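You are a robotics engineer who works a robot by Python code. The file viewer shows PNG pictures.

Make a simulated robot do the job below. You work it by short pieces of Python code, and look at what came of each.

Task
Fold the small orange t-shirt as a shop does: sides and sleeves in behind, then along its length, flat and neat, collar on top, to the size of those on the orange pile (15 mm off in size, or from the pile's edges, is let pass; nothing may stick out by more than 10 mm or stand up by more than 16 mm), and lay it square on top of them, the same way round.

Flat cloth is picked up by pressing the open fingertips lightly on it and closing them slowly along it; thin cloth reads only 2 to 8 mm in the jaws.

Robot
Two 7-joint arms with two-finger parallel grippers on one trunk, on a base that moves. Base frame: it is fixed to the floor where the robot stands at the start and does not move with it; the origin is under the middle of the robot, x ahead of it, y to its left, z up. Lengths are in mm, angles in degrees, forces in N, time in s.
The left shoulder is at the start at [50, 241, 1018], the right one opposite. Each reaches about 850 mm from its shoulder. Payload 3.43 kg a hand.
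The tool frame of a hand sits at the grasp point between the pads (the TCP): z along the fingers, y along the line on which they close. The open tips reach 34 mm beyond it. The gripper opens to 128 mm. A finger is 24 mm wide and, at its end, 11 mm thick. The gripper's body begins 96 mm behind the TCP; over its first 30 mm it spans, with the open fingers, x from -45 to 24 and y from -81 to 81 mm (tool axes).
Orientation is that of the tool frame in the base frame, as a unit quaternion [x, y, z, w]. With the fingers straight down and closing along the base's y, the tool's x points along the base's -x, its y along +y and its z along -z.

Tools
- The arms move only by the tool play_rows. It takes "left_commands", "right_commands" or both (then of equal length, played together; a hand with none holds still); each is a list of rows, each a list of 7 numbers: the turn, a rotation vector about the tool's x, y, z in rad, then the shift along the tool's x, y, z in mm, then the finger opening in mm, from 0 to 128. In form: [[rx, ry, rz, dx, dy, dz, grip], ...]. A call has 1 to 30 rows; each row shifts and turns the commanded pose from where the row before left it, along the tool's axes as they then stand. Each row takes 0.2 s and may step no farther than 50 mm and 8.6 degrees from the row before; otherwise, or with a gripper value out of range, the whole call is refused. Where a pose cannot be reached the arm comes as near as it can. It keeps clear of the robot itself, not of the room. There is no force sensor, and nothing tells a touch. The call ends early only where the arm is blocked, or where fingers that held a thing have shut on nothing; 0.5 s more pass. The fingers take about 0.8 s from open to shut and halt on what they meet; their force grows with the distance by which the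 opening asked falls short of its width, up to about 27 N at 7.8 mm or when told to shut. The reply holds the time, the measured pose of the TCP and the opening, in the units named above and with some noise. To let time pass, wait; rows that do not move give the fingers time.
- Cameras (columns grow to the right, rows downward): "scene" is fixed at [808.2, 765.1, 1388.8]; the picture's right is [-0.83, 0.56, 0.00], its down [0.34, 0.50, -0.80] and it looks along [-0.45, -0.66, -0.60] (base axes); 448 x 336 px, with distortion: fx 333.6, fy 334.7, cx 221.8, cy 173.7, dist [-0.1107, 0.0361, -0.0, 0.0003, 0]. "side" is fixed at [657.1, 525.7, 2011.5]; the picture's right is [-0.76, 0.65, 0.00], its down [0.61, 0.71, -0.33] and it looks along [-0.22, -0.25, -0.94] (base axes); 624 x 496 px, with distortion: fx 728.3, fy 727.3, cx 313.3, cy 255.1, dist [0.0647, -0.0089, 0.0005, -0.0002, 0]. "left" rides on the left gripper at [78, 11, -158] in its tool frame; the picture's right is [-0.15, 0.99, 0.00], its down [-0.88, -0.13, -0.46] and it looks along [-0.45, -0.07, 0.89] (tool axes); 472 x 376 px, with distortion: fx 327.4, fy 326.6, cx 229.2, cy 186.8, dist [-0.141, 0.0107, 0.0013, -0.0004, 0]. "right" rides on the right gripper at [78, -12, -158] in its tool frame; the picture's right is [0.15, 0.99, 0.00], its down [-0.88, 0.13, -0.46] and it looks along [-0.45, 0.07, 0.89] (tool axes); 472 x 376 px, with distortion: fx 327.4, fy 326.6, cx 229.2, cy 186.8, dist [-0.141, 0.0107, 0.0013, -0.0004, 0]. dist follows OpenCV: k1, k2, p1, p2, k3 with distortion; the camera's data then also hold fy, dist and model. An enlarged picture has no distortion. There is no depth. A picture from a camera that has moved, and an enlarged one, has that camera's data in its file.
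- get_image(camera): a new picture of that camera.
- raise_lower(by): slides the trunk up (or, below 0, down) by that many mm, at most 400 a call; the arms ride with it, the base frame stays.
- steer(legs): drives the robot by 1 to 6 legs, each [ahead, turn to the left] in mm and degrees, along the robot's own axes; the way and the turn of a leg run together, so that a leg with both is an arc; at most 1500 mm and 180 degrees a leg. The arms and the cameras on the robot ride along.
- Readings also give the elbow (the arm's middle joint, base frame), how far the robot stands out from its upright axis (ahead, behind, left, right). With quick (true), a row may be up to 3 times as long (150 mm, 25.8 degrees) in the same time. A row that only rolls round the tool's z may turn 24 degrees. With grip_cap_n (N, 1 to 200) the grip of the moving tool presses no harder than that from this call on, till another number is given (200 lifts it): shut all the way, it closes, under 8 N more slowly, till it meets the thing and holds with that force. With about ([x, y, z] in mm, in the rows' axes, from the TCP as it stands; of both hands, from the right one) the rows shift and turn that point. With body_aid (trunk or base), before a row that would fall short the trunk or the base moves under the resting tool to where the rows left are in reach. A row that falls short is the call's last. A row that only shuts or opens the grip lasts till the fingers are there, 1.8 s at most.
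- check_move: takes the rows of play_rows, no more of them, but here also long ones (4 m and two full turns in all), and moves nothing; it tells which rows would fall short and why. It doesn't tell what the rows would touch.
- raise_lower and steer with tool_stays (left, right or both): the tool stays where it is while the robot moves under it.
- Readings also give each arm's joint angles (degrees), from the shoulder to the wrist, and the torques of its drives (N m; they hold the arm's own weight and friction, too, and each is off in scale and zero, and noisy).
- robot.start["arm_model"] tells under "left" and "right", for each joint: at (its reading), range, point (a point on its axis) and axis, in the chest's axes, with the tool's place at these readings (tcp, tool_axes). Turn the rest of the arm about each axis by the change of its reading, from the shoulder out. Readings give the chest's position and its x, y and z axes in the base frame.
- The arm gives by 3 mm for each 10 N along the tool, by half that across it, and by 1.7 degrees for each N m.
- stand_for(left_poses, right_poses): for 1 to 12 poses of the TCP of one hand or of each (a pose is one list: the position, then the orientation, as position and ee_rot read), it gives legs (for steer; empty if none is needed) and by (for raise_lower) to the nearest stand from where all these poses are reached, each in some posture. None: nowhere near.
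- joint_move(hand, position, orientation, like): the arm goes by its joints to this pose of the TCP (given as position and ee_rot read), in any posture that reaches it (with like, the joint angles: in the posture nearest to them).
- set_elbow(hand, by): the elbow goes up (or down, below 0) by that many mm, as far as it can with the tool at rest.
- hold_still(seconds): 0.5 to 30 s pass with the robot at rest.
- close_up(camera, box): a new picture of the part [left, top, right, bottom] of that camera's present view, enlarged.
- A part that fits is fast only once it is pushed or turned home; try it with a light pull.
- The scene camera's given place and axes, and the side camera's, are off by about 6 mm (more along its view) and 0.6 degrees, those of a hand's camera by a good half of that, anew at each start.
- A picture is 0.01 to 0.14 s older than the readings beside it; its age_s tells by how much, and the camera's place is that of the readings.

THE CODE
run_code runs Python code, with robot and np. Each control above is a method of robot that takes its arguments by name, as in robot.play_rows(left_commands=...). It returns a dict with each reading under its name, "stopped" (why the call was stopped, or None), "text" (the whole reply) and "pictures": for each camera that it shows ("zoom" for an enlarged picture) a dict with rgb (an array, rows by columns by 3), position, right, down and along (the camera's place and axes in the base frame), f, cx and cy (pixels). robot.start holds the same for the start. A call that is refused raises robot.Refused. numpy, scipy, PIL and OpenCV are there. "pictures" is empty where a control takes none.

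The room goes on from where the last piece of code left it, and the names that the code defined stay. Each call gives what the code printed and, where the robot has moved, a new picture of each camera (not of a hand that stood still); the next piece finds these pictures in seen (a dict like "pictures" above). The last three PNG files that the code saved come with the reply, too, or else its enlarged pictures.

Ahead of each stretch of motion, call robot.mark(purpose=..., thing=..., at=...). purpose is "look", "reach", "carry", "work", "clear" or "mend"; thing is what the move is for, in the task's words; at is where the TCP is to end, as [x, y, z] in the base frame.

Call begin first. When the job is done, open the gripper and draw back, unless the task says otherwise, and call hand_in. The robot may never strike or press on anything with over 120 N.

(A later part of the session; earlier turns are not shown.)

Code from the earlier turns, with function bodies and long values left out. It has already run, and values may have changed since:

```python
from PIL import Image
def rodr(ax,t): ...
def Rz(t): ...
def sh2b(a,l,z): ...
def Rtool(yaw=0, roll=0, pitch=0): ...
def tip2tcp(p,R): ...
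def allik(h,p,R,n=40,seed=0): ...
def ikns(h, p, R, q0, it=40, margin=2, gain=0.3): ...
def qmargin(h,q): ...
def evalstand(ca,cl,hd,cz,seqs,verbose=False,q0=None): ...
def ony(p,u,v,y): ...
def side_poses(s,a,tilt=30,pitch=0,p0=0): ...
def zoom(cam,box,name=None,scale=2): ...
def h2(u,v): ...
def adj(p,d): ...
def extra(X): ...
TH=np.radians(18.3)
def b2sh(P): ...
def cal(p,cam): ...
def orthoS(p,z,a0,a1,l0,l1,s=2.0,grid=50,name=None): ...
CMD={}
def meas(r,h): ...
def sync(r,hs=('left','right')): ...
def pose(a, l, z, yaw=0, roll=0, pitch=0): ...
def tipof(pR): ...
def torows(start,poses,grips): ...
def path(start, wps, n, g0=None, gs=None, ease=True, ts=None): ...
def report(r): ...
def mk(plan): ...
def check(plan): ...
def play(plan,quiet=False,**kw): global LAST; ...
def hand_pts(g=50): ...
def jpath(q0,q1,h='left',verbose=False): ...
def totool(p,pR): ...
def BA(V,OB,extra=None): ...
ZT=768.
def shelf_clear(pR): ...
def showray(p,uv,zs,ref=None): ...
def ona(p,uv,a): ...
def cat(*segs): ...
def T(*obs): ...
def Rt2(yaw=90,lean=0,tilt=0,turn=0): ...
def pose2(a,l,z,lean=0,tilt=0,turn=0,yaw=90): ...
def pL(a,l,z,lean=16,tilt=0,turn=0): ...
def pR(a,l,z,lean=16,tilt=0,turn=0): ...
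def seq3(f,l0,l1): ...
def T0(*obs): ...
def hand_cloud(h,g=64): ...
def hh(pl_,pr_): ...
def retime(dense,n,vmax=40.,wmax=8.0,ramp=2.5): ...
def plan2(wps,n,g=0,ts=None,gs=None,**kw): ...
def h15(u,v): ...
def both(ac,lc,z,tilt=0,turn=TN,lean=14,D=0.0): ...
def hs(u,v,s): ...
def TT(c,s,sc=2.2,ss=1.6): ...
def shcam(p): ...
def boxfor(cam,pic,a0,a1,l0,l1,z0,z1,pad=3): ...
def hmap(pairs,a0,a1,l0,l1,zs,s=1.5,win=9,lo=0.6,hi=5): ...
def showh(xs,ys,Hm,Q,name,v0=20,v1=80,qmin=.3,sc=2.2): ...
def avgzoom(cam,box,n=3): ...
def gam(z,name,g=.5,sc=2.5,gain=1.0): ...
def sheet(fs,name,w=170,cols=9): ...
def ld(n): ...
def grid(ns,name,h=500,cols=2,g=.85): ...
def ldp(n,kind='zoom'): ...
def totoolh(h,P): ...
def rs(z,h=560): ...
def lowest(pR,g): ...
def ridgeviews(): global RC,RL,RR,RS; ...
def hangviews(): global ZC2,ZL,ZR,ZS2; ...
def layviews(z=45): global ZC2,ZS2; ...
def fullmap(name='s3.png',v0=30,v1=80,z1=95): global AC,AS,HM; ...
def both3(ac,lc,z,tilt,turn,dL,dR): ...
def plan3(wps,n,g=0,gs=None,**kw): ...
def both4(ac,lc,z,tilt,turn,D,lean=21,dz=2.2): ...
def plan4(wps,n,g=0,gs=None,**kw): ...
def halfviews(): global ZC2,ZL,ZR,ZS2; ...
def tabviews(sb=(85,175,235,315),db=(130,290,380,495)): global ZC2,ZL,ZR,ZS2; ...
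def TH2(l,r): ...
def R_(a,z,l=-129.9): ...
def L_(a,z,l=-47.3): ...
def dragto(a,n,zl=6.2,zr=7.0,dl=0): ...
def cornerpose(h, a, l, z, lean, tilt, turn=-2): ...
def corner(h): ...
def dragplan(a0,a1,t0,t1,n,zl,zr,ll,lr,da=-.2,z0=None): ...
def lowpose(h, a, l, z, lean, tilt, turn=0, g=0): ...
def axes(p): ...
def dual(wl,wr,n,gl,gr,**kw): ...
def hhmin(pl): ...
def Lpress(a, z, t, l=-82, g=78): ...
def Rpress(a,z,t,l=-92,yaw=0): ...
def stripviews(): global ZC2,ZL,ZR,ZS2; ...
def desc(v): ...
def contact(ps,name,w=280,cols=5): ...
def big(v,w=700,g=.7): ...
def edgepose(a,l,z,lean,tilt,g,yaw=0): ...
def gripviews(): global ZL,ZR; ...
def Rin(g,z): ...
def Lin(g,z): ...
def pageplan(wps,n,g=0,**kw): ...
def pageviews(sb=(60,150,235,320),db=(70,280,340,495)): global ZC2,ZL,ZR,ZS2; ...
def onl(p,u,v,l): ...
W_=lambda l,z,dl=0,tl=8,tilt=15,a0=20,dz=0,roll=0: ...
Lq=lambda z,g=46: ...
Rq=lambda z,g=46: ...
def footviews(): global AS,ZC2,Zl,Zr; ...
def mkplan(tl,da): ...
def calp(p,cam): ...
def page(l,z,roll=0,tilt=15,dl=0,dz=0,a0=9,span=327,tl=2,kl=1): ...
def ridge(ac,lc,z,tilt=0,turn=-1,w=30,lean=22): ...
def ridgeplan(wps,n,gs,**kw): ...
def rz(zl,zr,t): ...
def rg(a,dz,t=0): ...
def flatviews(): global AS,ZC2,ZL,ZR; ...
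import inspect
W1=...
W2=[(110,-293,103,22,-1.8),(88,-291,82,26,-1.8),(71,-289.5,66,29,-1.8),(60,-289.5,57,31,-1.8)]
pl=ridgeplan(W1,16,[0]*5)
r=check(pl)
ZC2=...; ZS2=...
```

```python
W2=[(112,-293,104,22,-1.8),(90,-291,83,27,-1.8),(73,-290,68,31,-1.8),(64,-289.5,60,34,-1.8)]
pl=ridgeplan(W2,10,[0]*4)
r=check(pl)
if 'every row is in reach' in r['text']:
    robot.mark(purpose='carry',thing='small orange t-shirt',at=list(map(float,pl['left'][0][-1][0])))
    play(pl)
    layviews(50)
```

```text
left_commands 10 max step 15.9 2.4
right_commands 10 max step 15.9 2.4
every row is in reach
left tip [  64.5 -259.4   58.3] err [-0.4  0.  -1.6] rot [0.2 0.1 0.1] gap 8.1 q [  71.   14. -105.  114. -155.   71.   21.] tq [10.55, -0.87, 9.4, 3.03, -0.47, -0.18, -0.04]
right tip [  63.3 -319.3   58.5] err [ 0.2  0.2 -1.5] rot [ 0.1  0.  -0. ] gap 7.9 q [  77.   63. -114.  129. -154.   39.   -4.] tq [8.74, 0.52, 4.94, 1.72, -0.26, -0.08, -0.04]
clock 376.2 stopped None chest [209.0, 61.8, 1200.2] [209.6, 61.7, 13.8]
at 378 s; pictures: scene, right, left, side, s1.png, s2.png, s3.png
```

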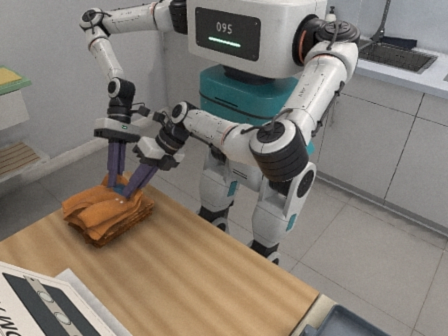

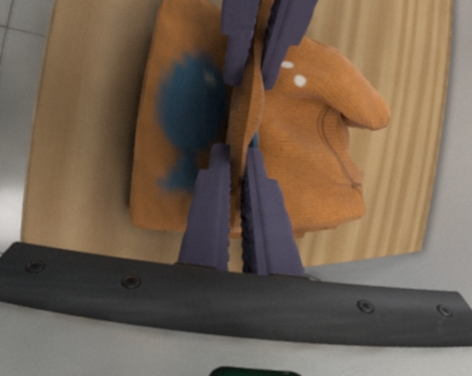

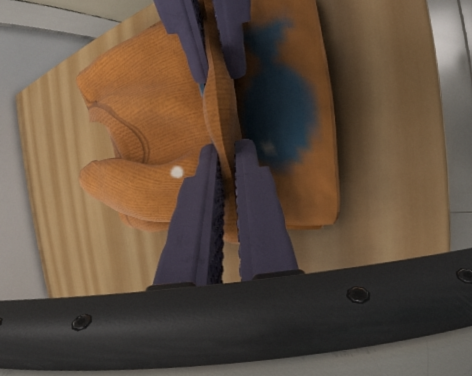

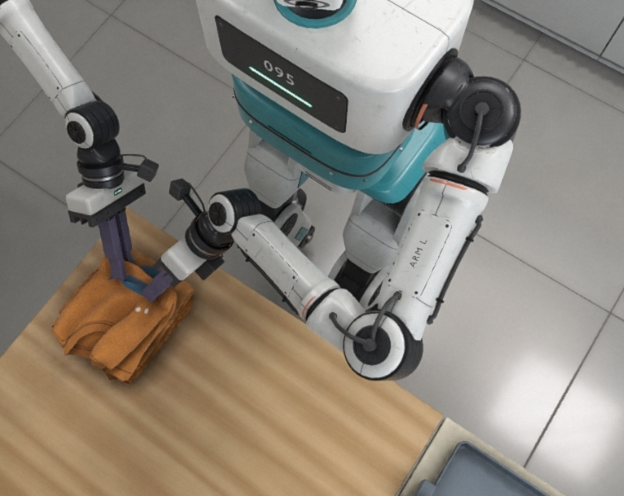

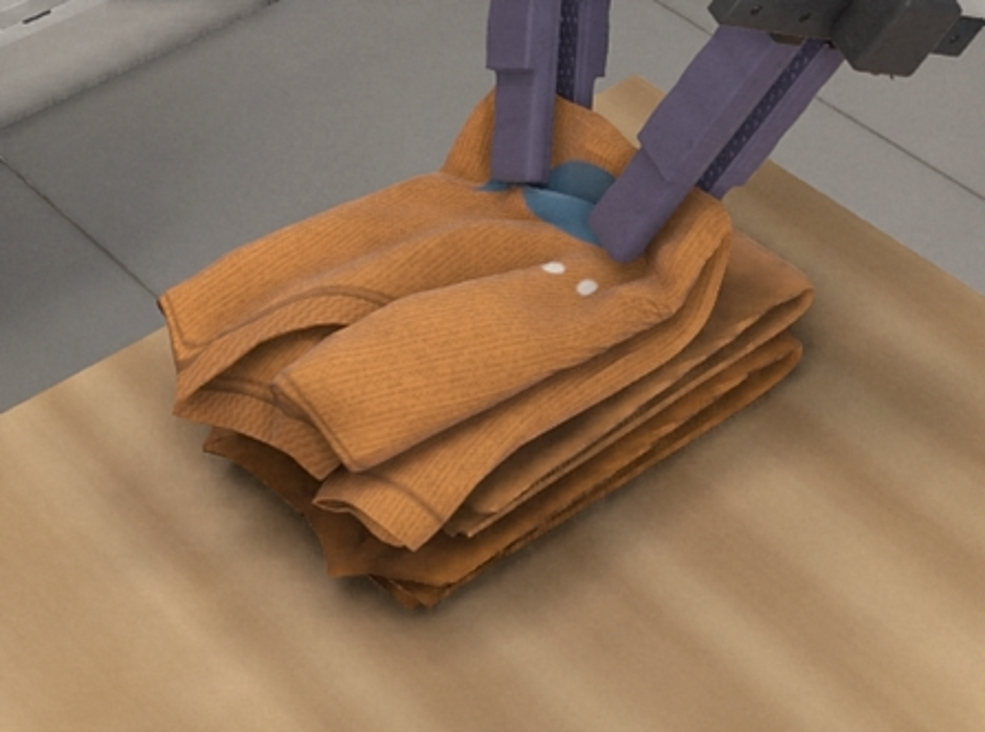

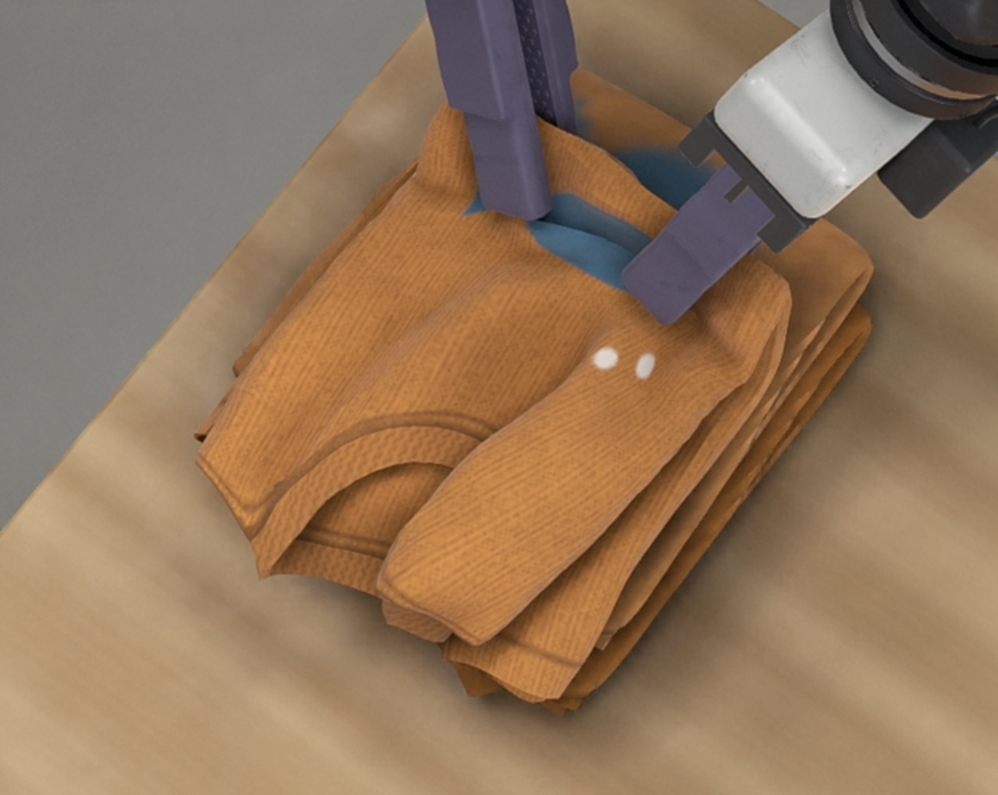

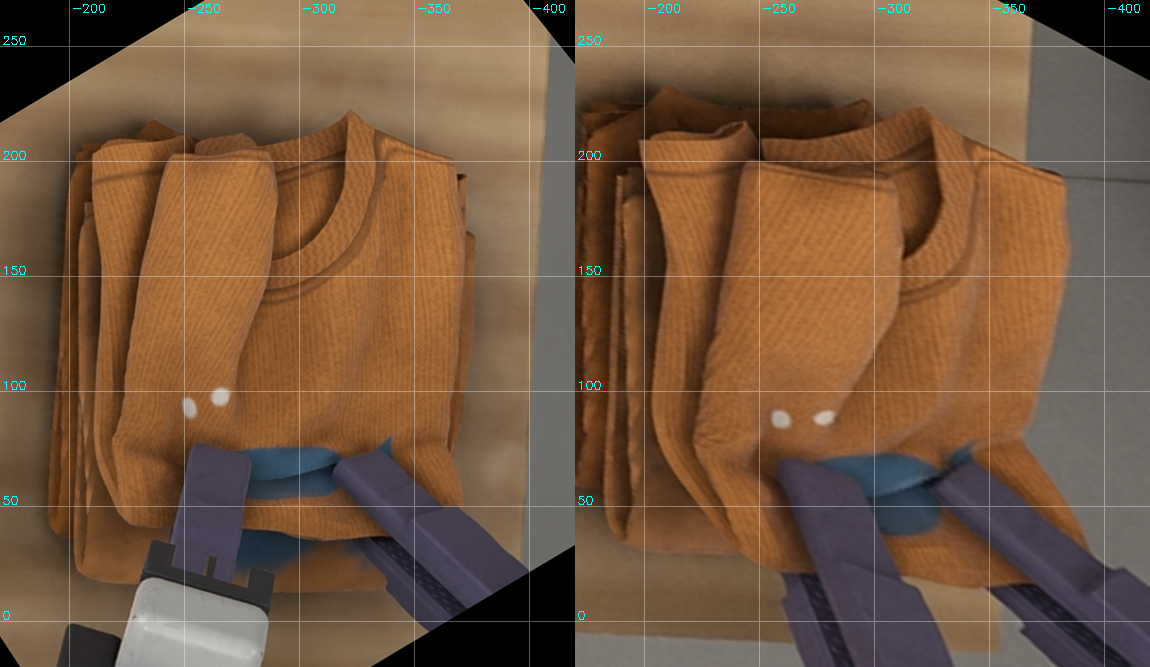

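```python
for n,(c,s) in {'rtip':((175,412),(259,575)),'rshoulder':((160,301),(197,461)),'lsh_outer':((352,471),(478,645)),'lobe_crest':((272,382),(380,583)),'hem_l':((413,549),(556,698)),'hem_l2':((316,501),(445,655)),'bubble1':((553,268),(605,358)),'bubble2':((587,288),(645,365)),'pile_lowtip':((334,575),(470,697))}.items():
    print(n,TT(c,s,2.2,1.6))
fullmap(v0=30,v1=90,z1=110)
```

```text
rtip (array([ 221.5, -324.2,   47. ]), array([0.1, 0.1]))
rshoulder (array([ 200.8, -358.4,   67.1]), array([0.1, 0.1]))
lsh_outer (array([ 202.1, -242.8,   53.4]), array([0.5, 0.5]))
lobe_crest (array([ 203.5, -275.9,   77.5]), array([0.8, 0.8]))
hem_l (array([ 202.5, -215.6,   32.5]), array([1., 1.]))
hem_l2 (array([ 211.1, -256.4,   36.9]), array([0.1, 0.1]))
bubble1 (array([  99.5, -259.6,   67.5]), array([0., 0.]))
bubble2 (array([  93.6, -249.2,   59.1]), array([0., 0.]))
pile_lowtip (array([ 217.5, -249.2,    8.8]), array([0.8, 0.8]))
at 379 s; pictures: s3.png
```

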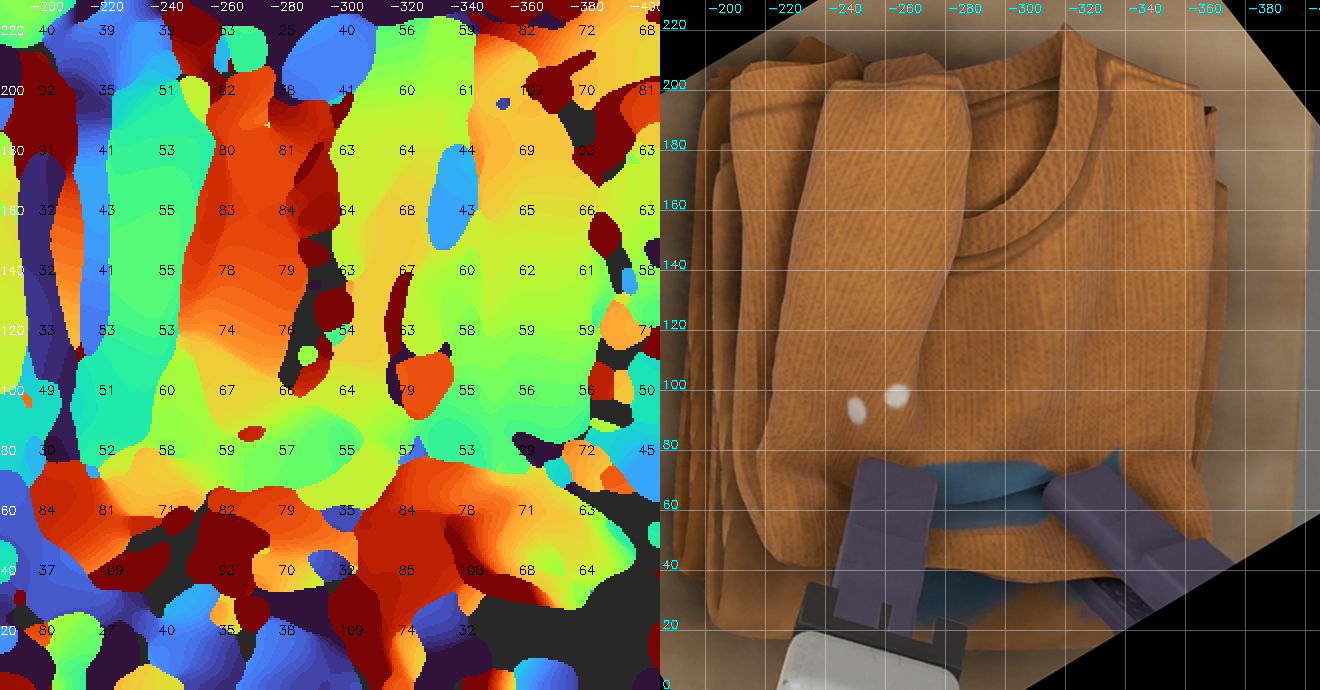

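```python
ZL=cal(zoom('left',[150,0,330,260]),'left');ZR=cal(zoom('right',[150,0,330,260]),'right')
Image.fromarray(np.hstack([rs(ZL),rs(ZR)])).save('s3.png')
ims=[np.hstack([orthoS(p,ZT+z,0,110,-400,-190,2.6,20) for p in (ZS2,ZC2)]) for z in (80,90,100)]
Image.fromarray(np.vstack(ims)).save('s2.png')
print(b2sh(np.array(ZS2['position'])),b2sh(np.array(ZC2['position'])))
```

```text
[ 217.94  158.04 2008.33] [ 441.64  341.48 1396.9 ]
at 379 s; pictures: s3.png, s2.png
```

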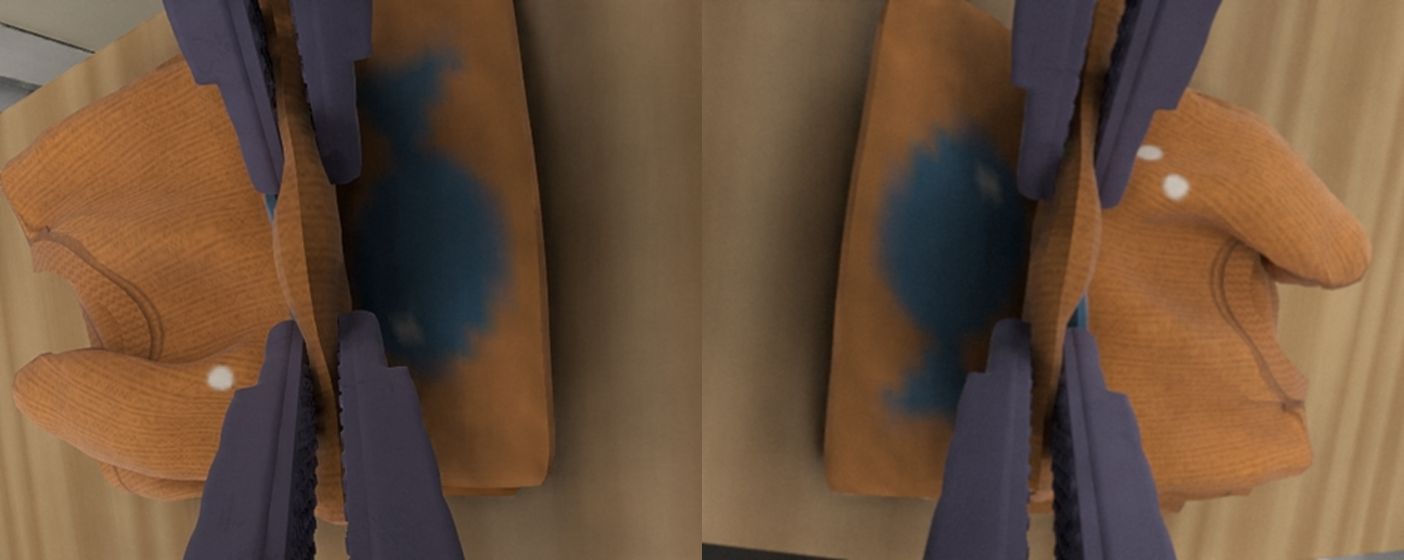

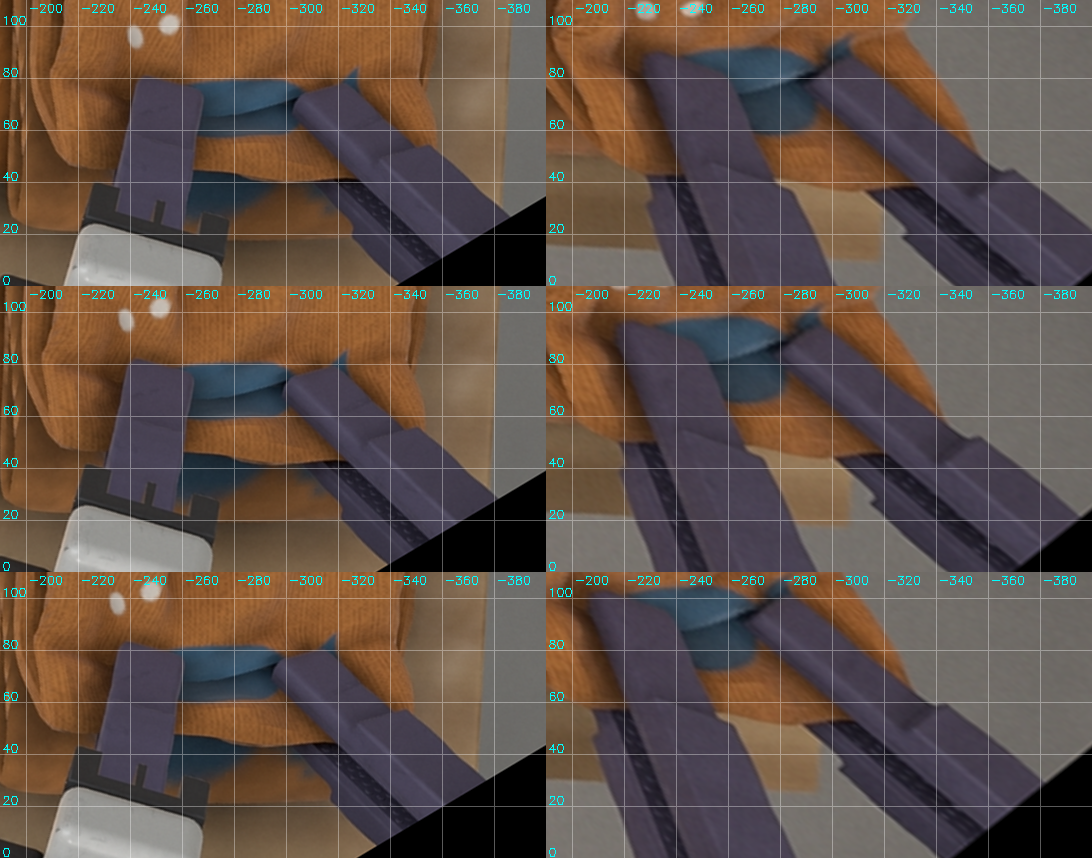

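```python
W3=[(59,-289.7,66,36,-1.8),(52,-290,57,41,-1.8)]
pl=ridgeplan(W3,6,[0]*2)
r=check(pl)
for h in pl:print(h,lowest(pl[h][0][-1],8))
if 'every row is in reach' in r['text']:
    robot.mark(purpose='carry',thing='small orange t-shirt',at=list(map(float,pl['left'][0][-1][0])))
    play(pl)
    layviews(50)
```

```text
left_commands 6 max step 5.0 2.0
right_commands 6 max step 5.0 2.0
every row is in reach
left [  44.9 -248.6   43.8]
right [  42.3 -330.8   43.8]
left tip [  53.2 -259.9   55.2] err [ 0.2  0.1 -1.8] rot [0.1 0.1 0.2] gap 8.1 q [  76.    8. -117.  116. -164.   74.   34.] tq [10.26, -0.2, 8.92, 3.06, -0.53, 0.34, -0.04]
right tip [  51.2 -320.5   55.9] err [ 0.2 -0.4 -1. ] rot [-0.1  0.1 -0.1] gap 7.9 q [  30.   66.  -70.  133. -164.   44.  -18.] tq [6.65, 5.08, 4.4, 3.4, -0.43, -0.21, 0.05]
clock 380.9 stopped None chest [209.0, 61.7, 1200.1] [209.6, 61.7, 13.8]
at 382 s; pictures: scene, right, left, side, s1.png, s2.png, s3.png
```

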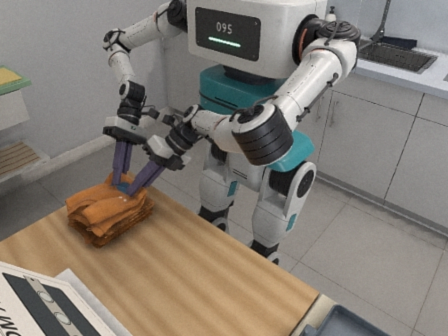

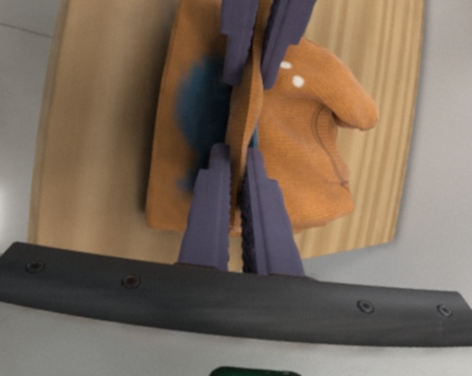

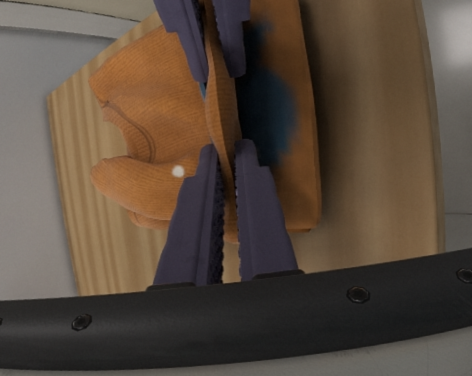

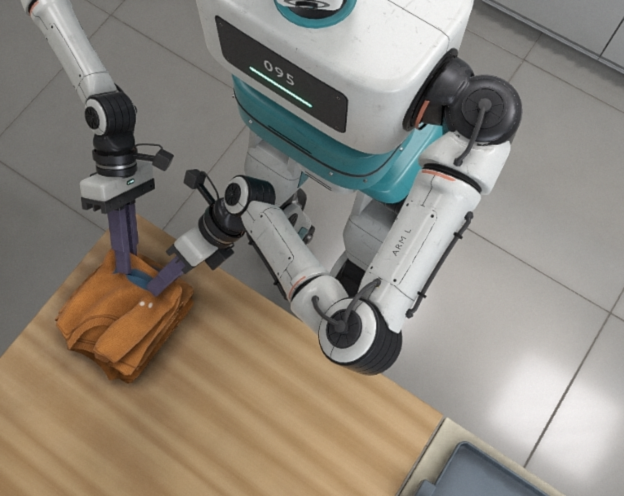

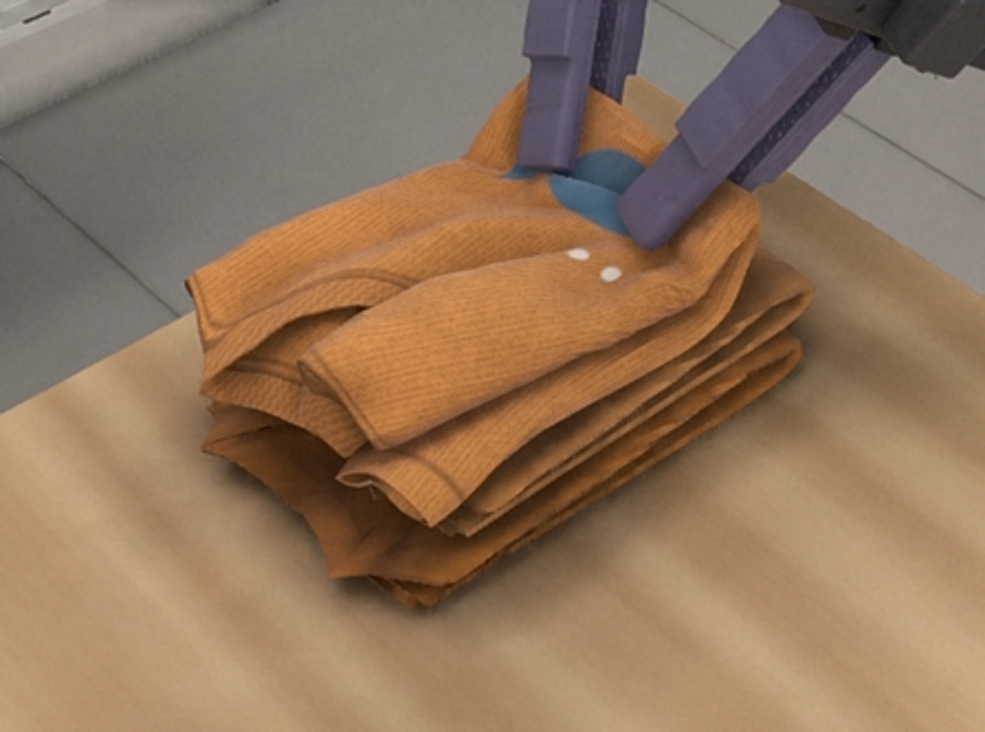

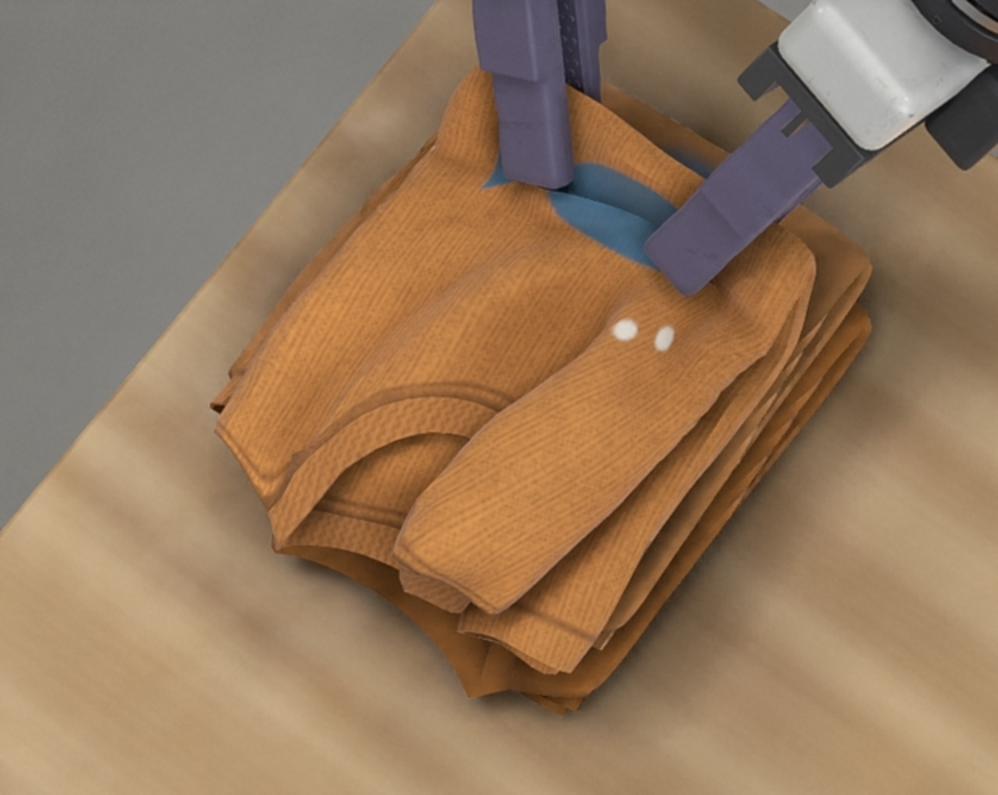

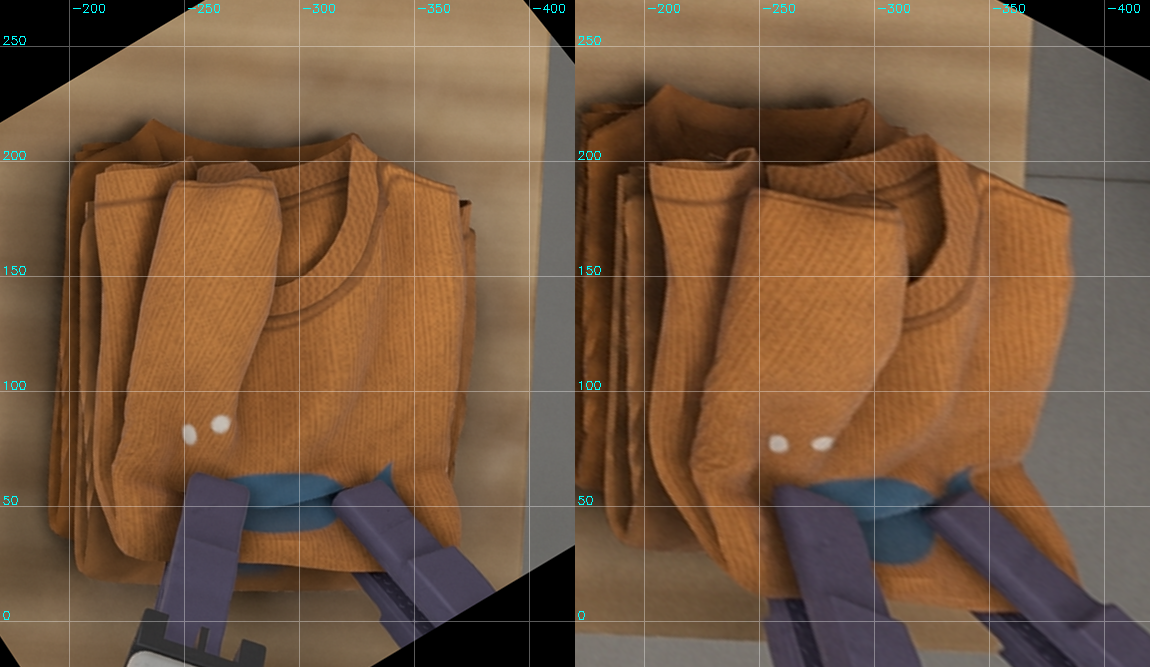

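```python
def back(p,d):return (p[0]-d*p[1][:,2],p[1])
def up(p,dz,da=0,dl=0):return (p[0]+Rz(TH)@np.array([da,dl,dz]),p[1])
L0,R0_=CMD['left'],CMD['right']
pl={}
for h,p in (('left',L0),('right',R0_)):
    s=1 if h=='left' else -1
    P=[p,up(back(p,2),1),up(back(p,8),1),up(back(p,19),0,-1,-s*2),up(back(p,33),0,-2,-s*4),up(back(p,48),0,-2,-s*5),up(back(p,62),3,0,-s*5),up(back(p,72),8,2,-s*5),up(back(p,76),12,4,-s*5)]
    pl[h]=(P,[20,23,26,28,28,28,28,28,28])
r=check(pl);print(hhmin(pl),[tipof(pl[h][0][-1]) for h in pl])
if 'every row is in reach' in r['text'] and hhmin(pl)>=24:
    robot.mark(purpose='clear',thing='small orange t-shirt',at=list(map(float,pl['left'][0][-1][0])))
    play(pl)
    layviews(50)
```

```text
left_commands 9 max step 15.3 0.0
right_commands 9 max step 15.3 0.0
right hand would fall short: row 8, 9 (row 8: joint 4 at its end (1 is at the shoulder); short by 15.0 mm and 0.0 degrees; the last pose is in reach with the trunk moved by -300.0 mm; with body_aid the robot looks for a place from which the rows are in reach)
36 [array([  11.63, -235.11,  122.18]), array([   7.96, -341.99,  122.18])]
at 383 s; pictures: scene, side
```

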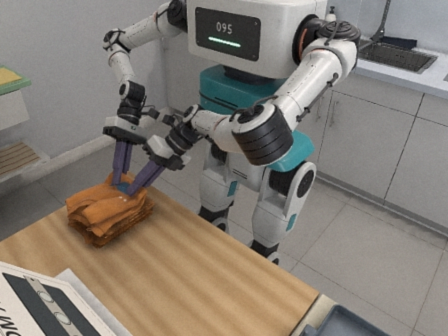

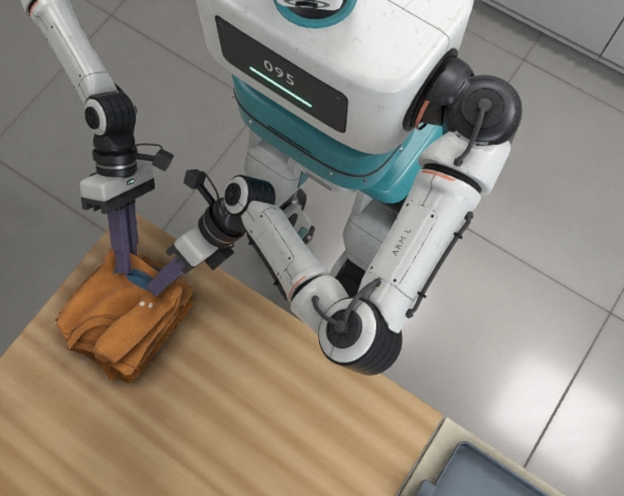

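```python
seq=[(52,57,41,30,20),(51,59,41,30.5,23),(47,63.5,41,32,26),(39.5,70.5,40,35,28),(30,80,38,38,28),(22,91,35,41,28),(18,103,31,43,28),(18,113,27,44,28),(20,118,25,45,28)]
B=[ridge(a,-290,z,t,-1.8,w) for a,z,t,w,g in seq];G=[s[4] for s in seq]
pl={'left':([b[0] for b in B],G),'right':([b[1] for b in B],G)}
r=check(pl);print(hhmin(pl),[tipof(pl[h][0][-1]) for h in pl])
if 'every row is in reach' in r['text'] and hhmin(pl)>=24:
    robot.mark(purpose='clear',thing='small orange t-shirt',at=list(map(float,pl['left'][0][-1][0])))
    play(pl)
    layviews(50)
```

```text
left_commands 9 max step 14.0 4.0
right_commands 9 max step 14.1 4.0
every row is in reach
36 [array([  21.41, -245.02,  118.  ]), array([  18.59, -334.98,  118.  ])]
left tip [  21.2 -244.3  117.2] err [-0.3  0.6 -0.8] rot [ 0.2 -0.2  0. ] gap 28.2 q [  86.   16. -104.  124. -135.   70.   26.] tq [10.1, 0.25, 9.14, 2.03, -0.56, -0.08, 0.08]
right tip [  18.3 -335.   117.1] err [-0.3 -0.1 -0.9] rot [0.1 0.  0. ] gap 28.9 q [  46.   72.  -65.  138. -122.   57.  -31.] tq [6.01, 4.1, 4.74, 1.88, -0.18, -0.55, 0.0]
clock 389.8 stopped None chest [208.9, 61.8, 1199.7] [209.6, 61.7, 13.8]
at 390 s; pictures: scene, right, left, side, s1.png, s2.png, s3.png
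```

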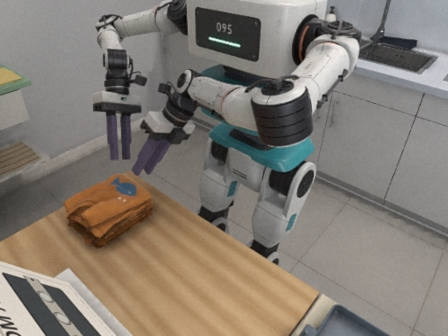

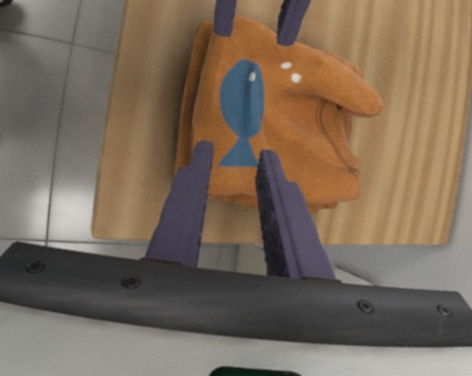

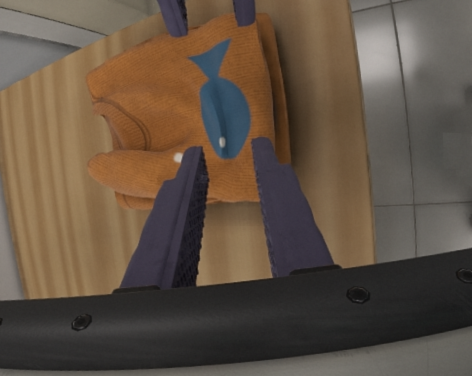

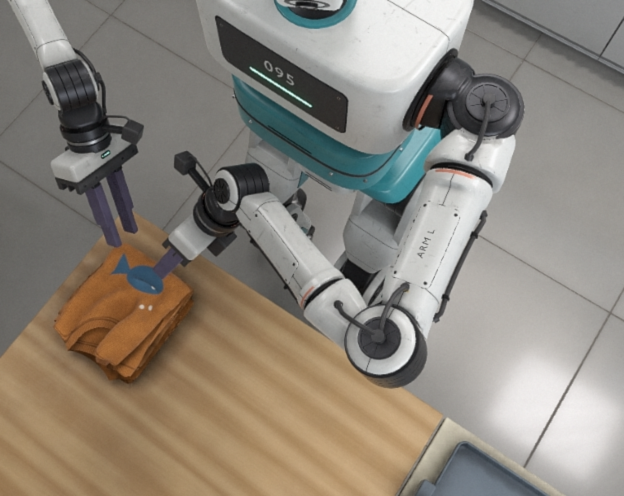

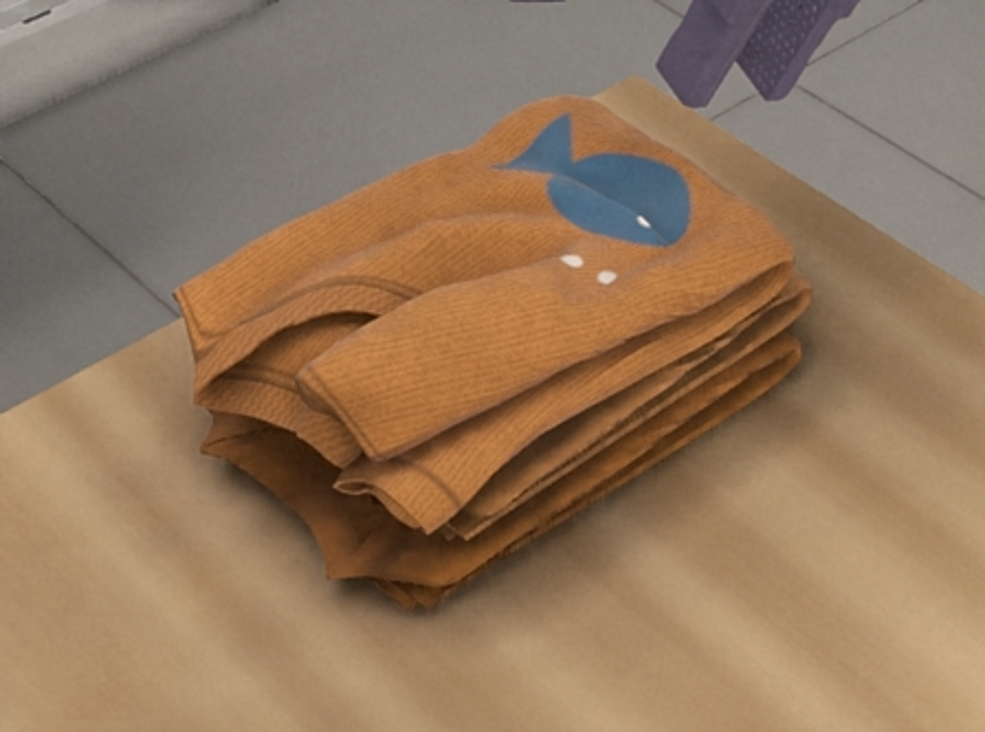

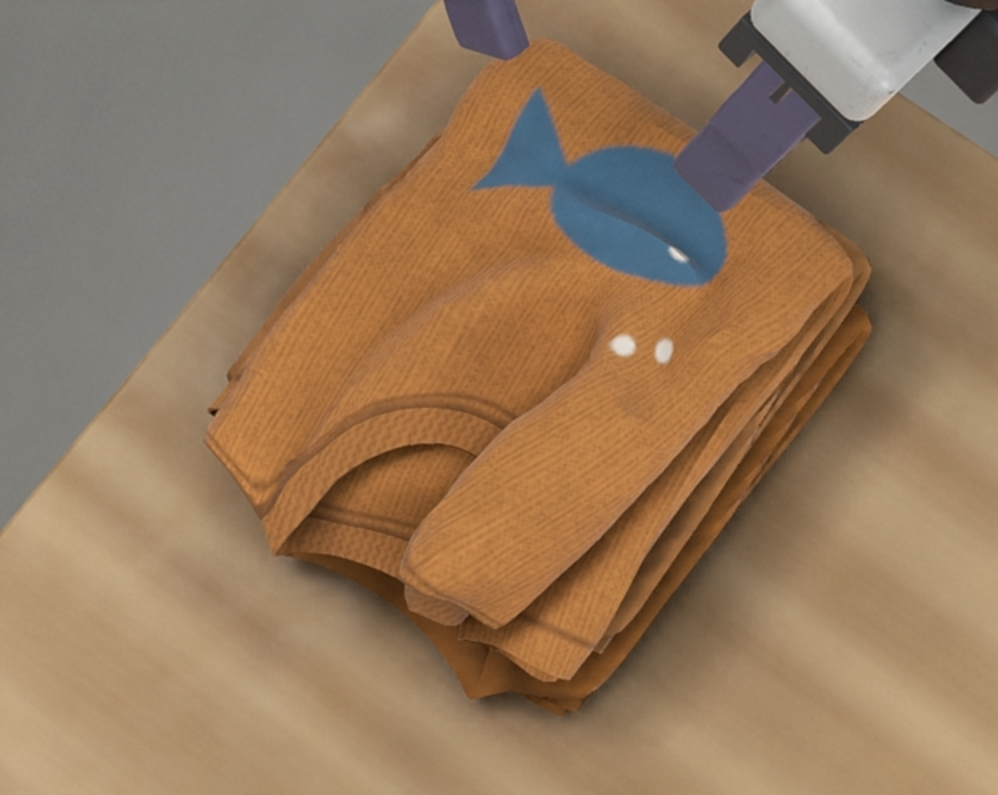

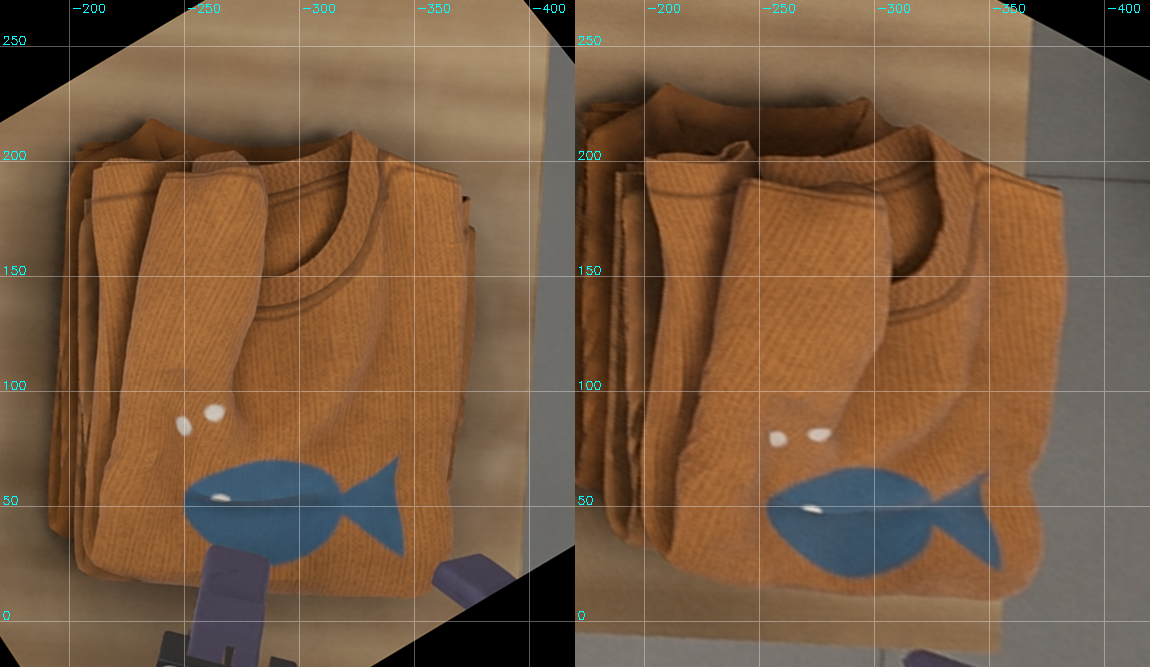

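```python
fullmap(v0=30,v1=90,z1=110)
ZL=cal(zoom('left',[70,0,310,230]),'left');ZR=cal(zoom('right',[160,0,400,230]),'right')
Image.fromarray(np.hstack([rs(ZL),rs(ZR)])).save('s2.png')
Z=avgzoom('scene',[60,185,125,250],3);gam(Z,'s1.png',.85,2.2,1.1)
for n,(c,s) in {'rtip':((193,402),(274,553)),'rshoulder':((174,292),(204,441)),'lsh_outer':((375,460),(495,627)),'lobe_crest':((297,376),(403,568)),'hem_l':((428,534),(567,679)),'hem_l2':((334,486),(459,638)),'bubble1':((571,261),(623,346)),'bubble2':((607,277),(663,350)),'tail1':((570,114),(539,89)),'tail2':((493,167),(472,189)),'eye':((643,220),(677,254))}.items():
    print(n,TT(c,s,2.2,1.6))
```

```text
rtip (array([ 213.3, -325.6,   45. ]), array([0.6, 0.6]))
rshoulder (array([ 194. , -361.6,   65. ]), array([0.1, 0.1]))
lsh_outer (array([ 194. , -241.5,   53. ]), array([0.6, 0.6]))
lobe_crest (array([ 195.6, -272.9,   76.3]), array([1.1, 1.1]))
hem_l (array([ 195.4, -216. ,   33.9]), array([0.7, 0.7]))
hem_l2 (array([ 204. , -254.9,   39.6]), array([0.3, 0.3]))
bubble1 (array([  93.1, -256.6,   68.2]), array([0.2, 0.2]))
bubble2 (array([  86.2, -246.3,   61.1]), array([0., 0.]))
tail1 (array([  30.1, -339.7,   61.1]), array([0.1, 0.1]))
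tail2 (array([  71.6, -338. ,   59.6]), array([1.2, 1.2]))
eye (array([  55.3, -262.5,   60.5]), array([0.2, 0.2]))
at 390 s; pictures: s3.png, s2.png, s1.png
```

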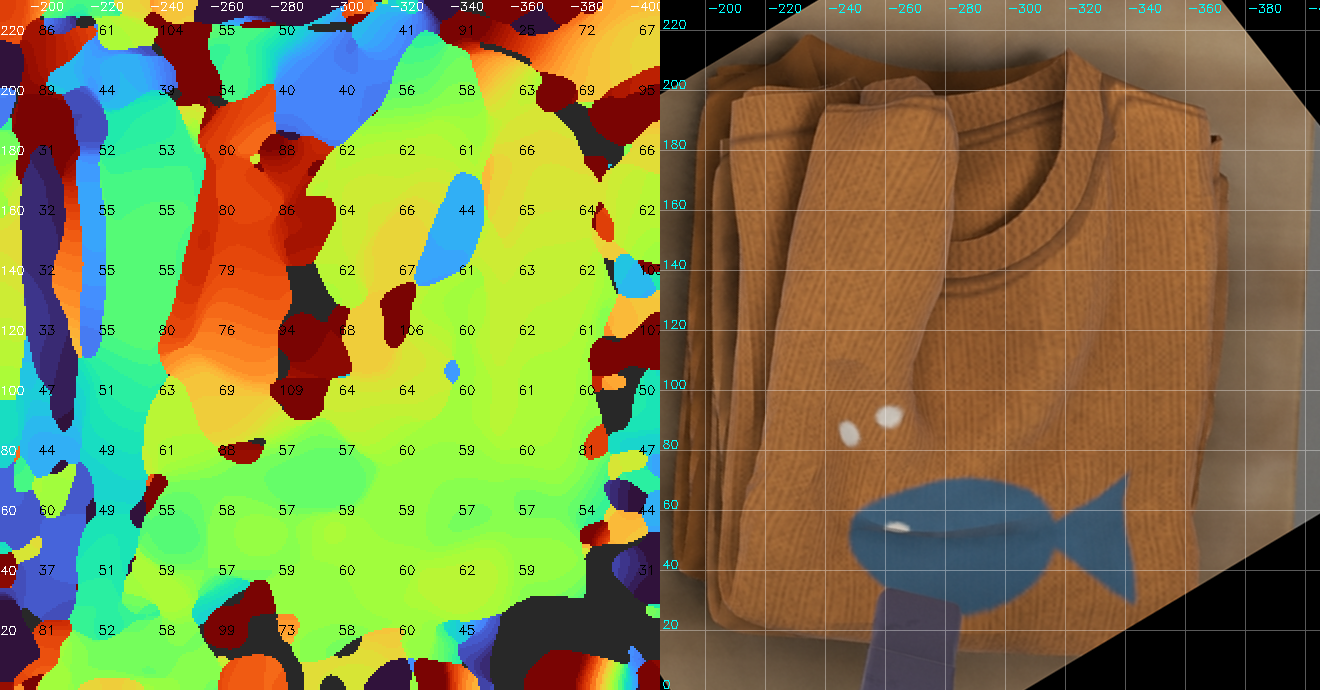

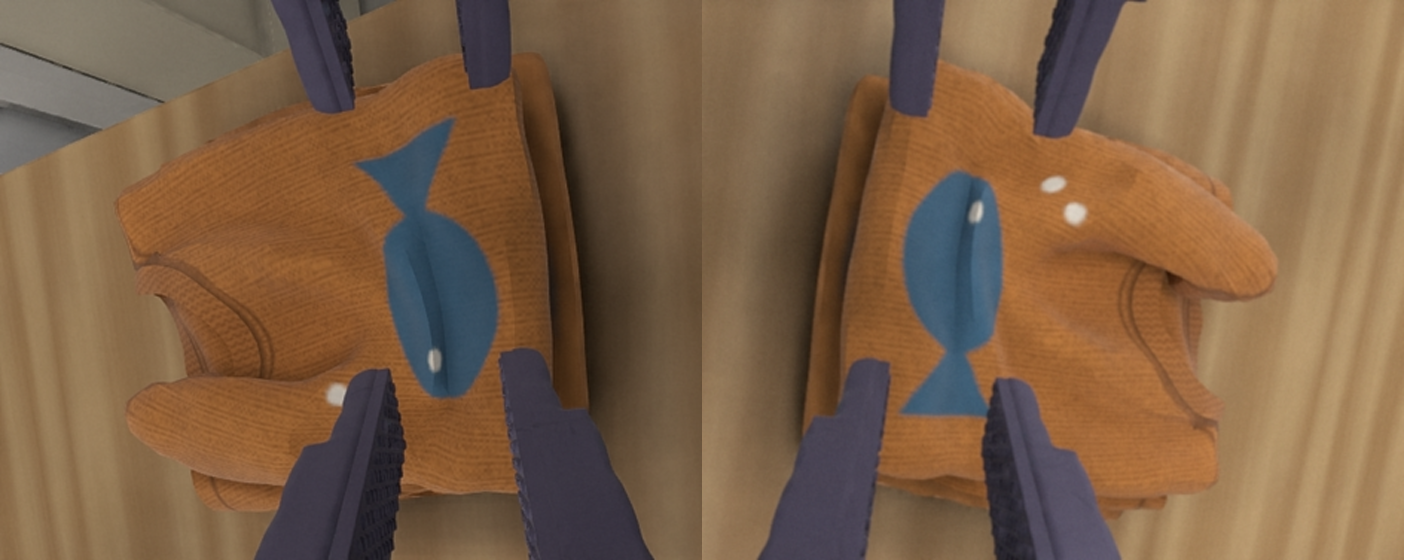

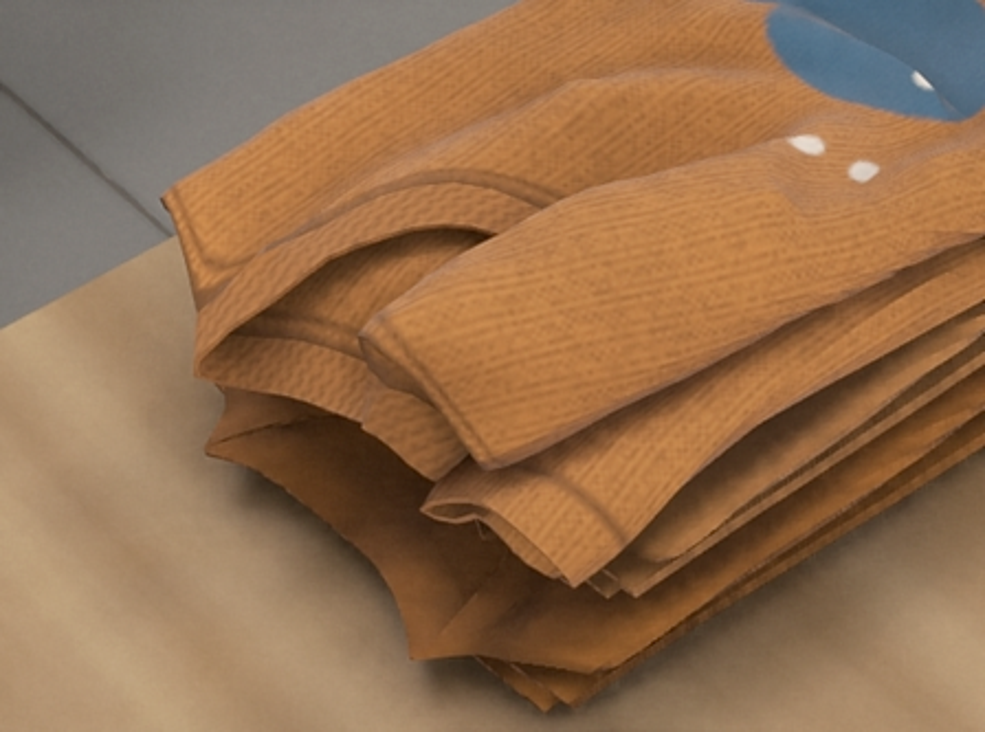

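```python
ZA=avgzoom('scene',[74,208,104,238],4);gam(ZA,'s1.png',.8,2.0,1.15)
ZB=avgzoom('side',[85,340,140,390],4);gam(ZB,'s2.png',.8,1.5,1.15)
ZL=avgzoom('left',[75,110,175,220],2);ZR=avgzoom('right',[305,50,395,150],2)
print(ZA['rgb'].shape,ZB['rgb'].shape,ZL['rgb'].shape,ZR['rgb'].shape)
def rsz(p,h):
    im=p['rgb'].astype(np.uint8);return np.array(Image.fromarray(im).resize((int(im.shape[1]*h/im.shape[0]),h),Image.LANCZOS))
Image.fromarray(np.hstack([rsz(ZL,600),rsz(ZR,600)])).save('s3.png')
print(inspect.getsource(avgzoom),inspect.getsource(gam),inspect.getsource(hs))
```

```text
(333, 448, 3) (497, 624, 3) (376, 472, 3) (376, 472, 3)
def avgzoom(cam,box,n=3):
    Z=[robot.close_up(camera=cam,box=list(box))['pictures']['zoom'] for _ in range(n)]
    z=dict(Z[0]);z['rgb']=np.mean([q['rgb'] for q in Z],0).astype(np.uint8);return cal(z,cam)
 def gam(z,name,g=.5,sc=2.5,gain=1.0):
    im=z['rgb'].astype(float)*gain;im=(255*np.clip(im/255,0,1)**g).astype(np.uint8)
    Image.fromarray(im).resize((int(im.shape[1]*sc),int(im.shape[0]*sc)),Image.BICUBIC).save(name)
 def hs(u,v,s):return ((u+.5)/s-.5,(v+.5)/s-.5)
at 390 s; pictures: s1.png, s2.png, s3.png
```

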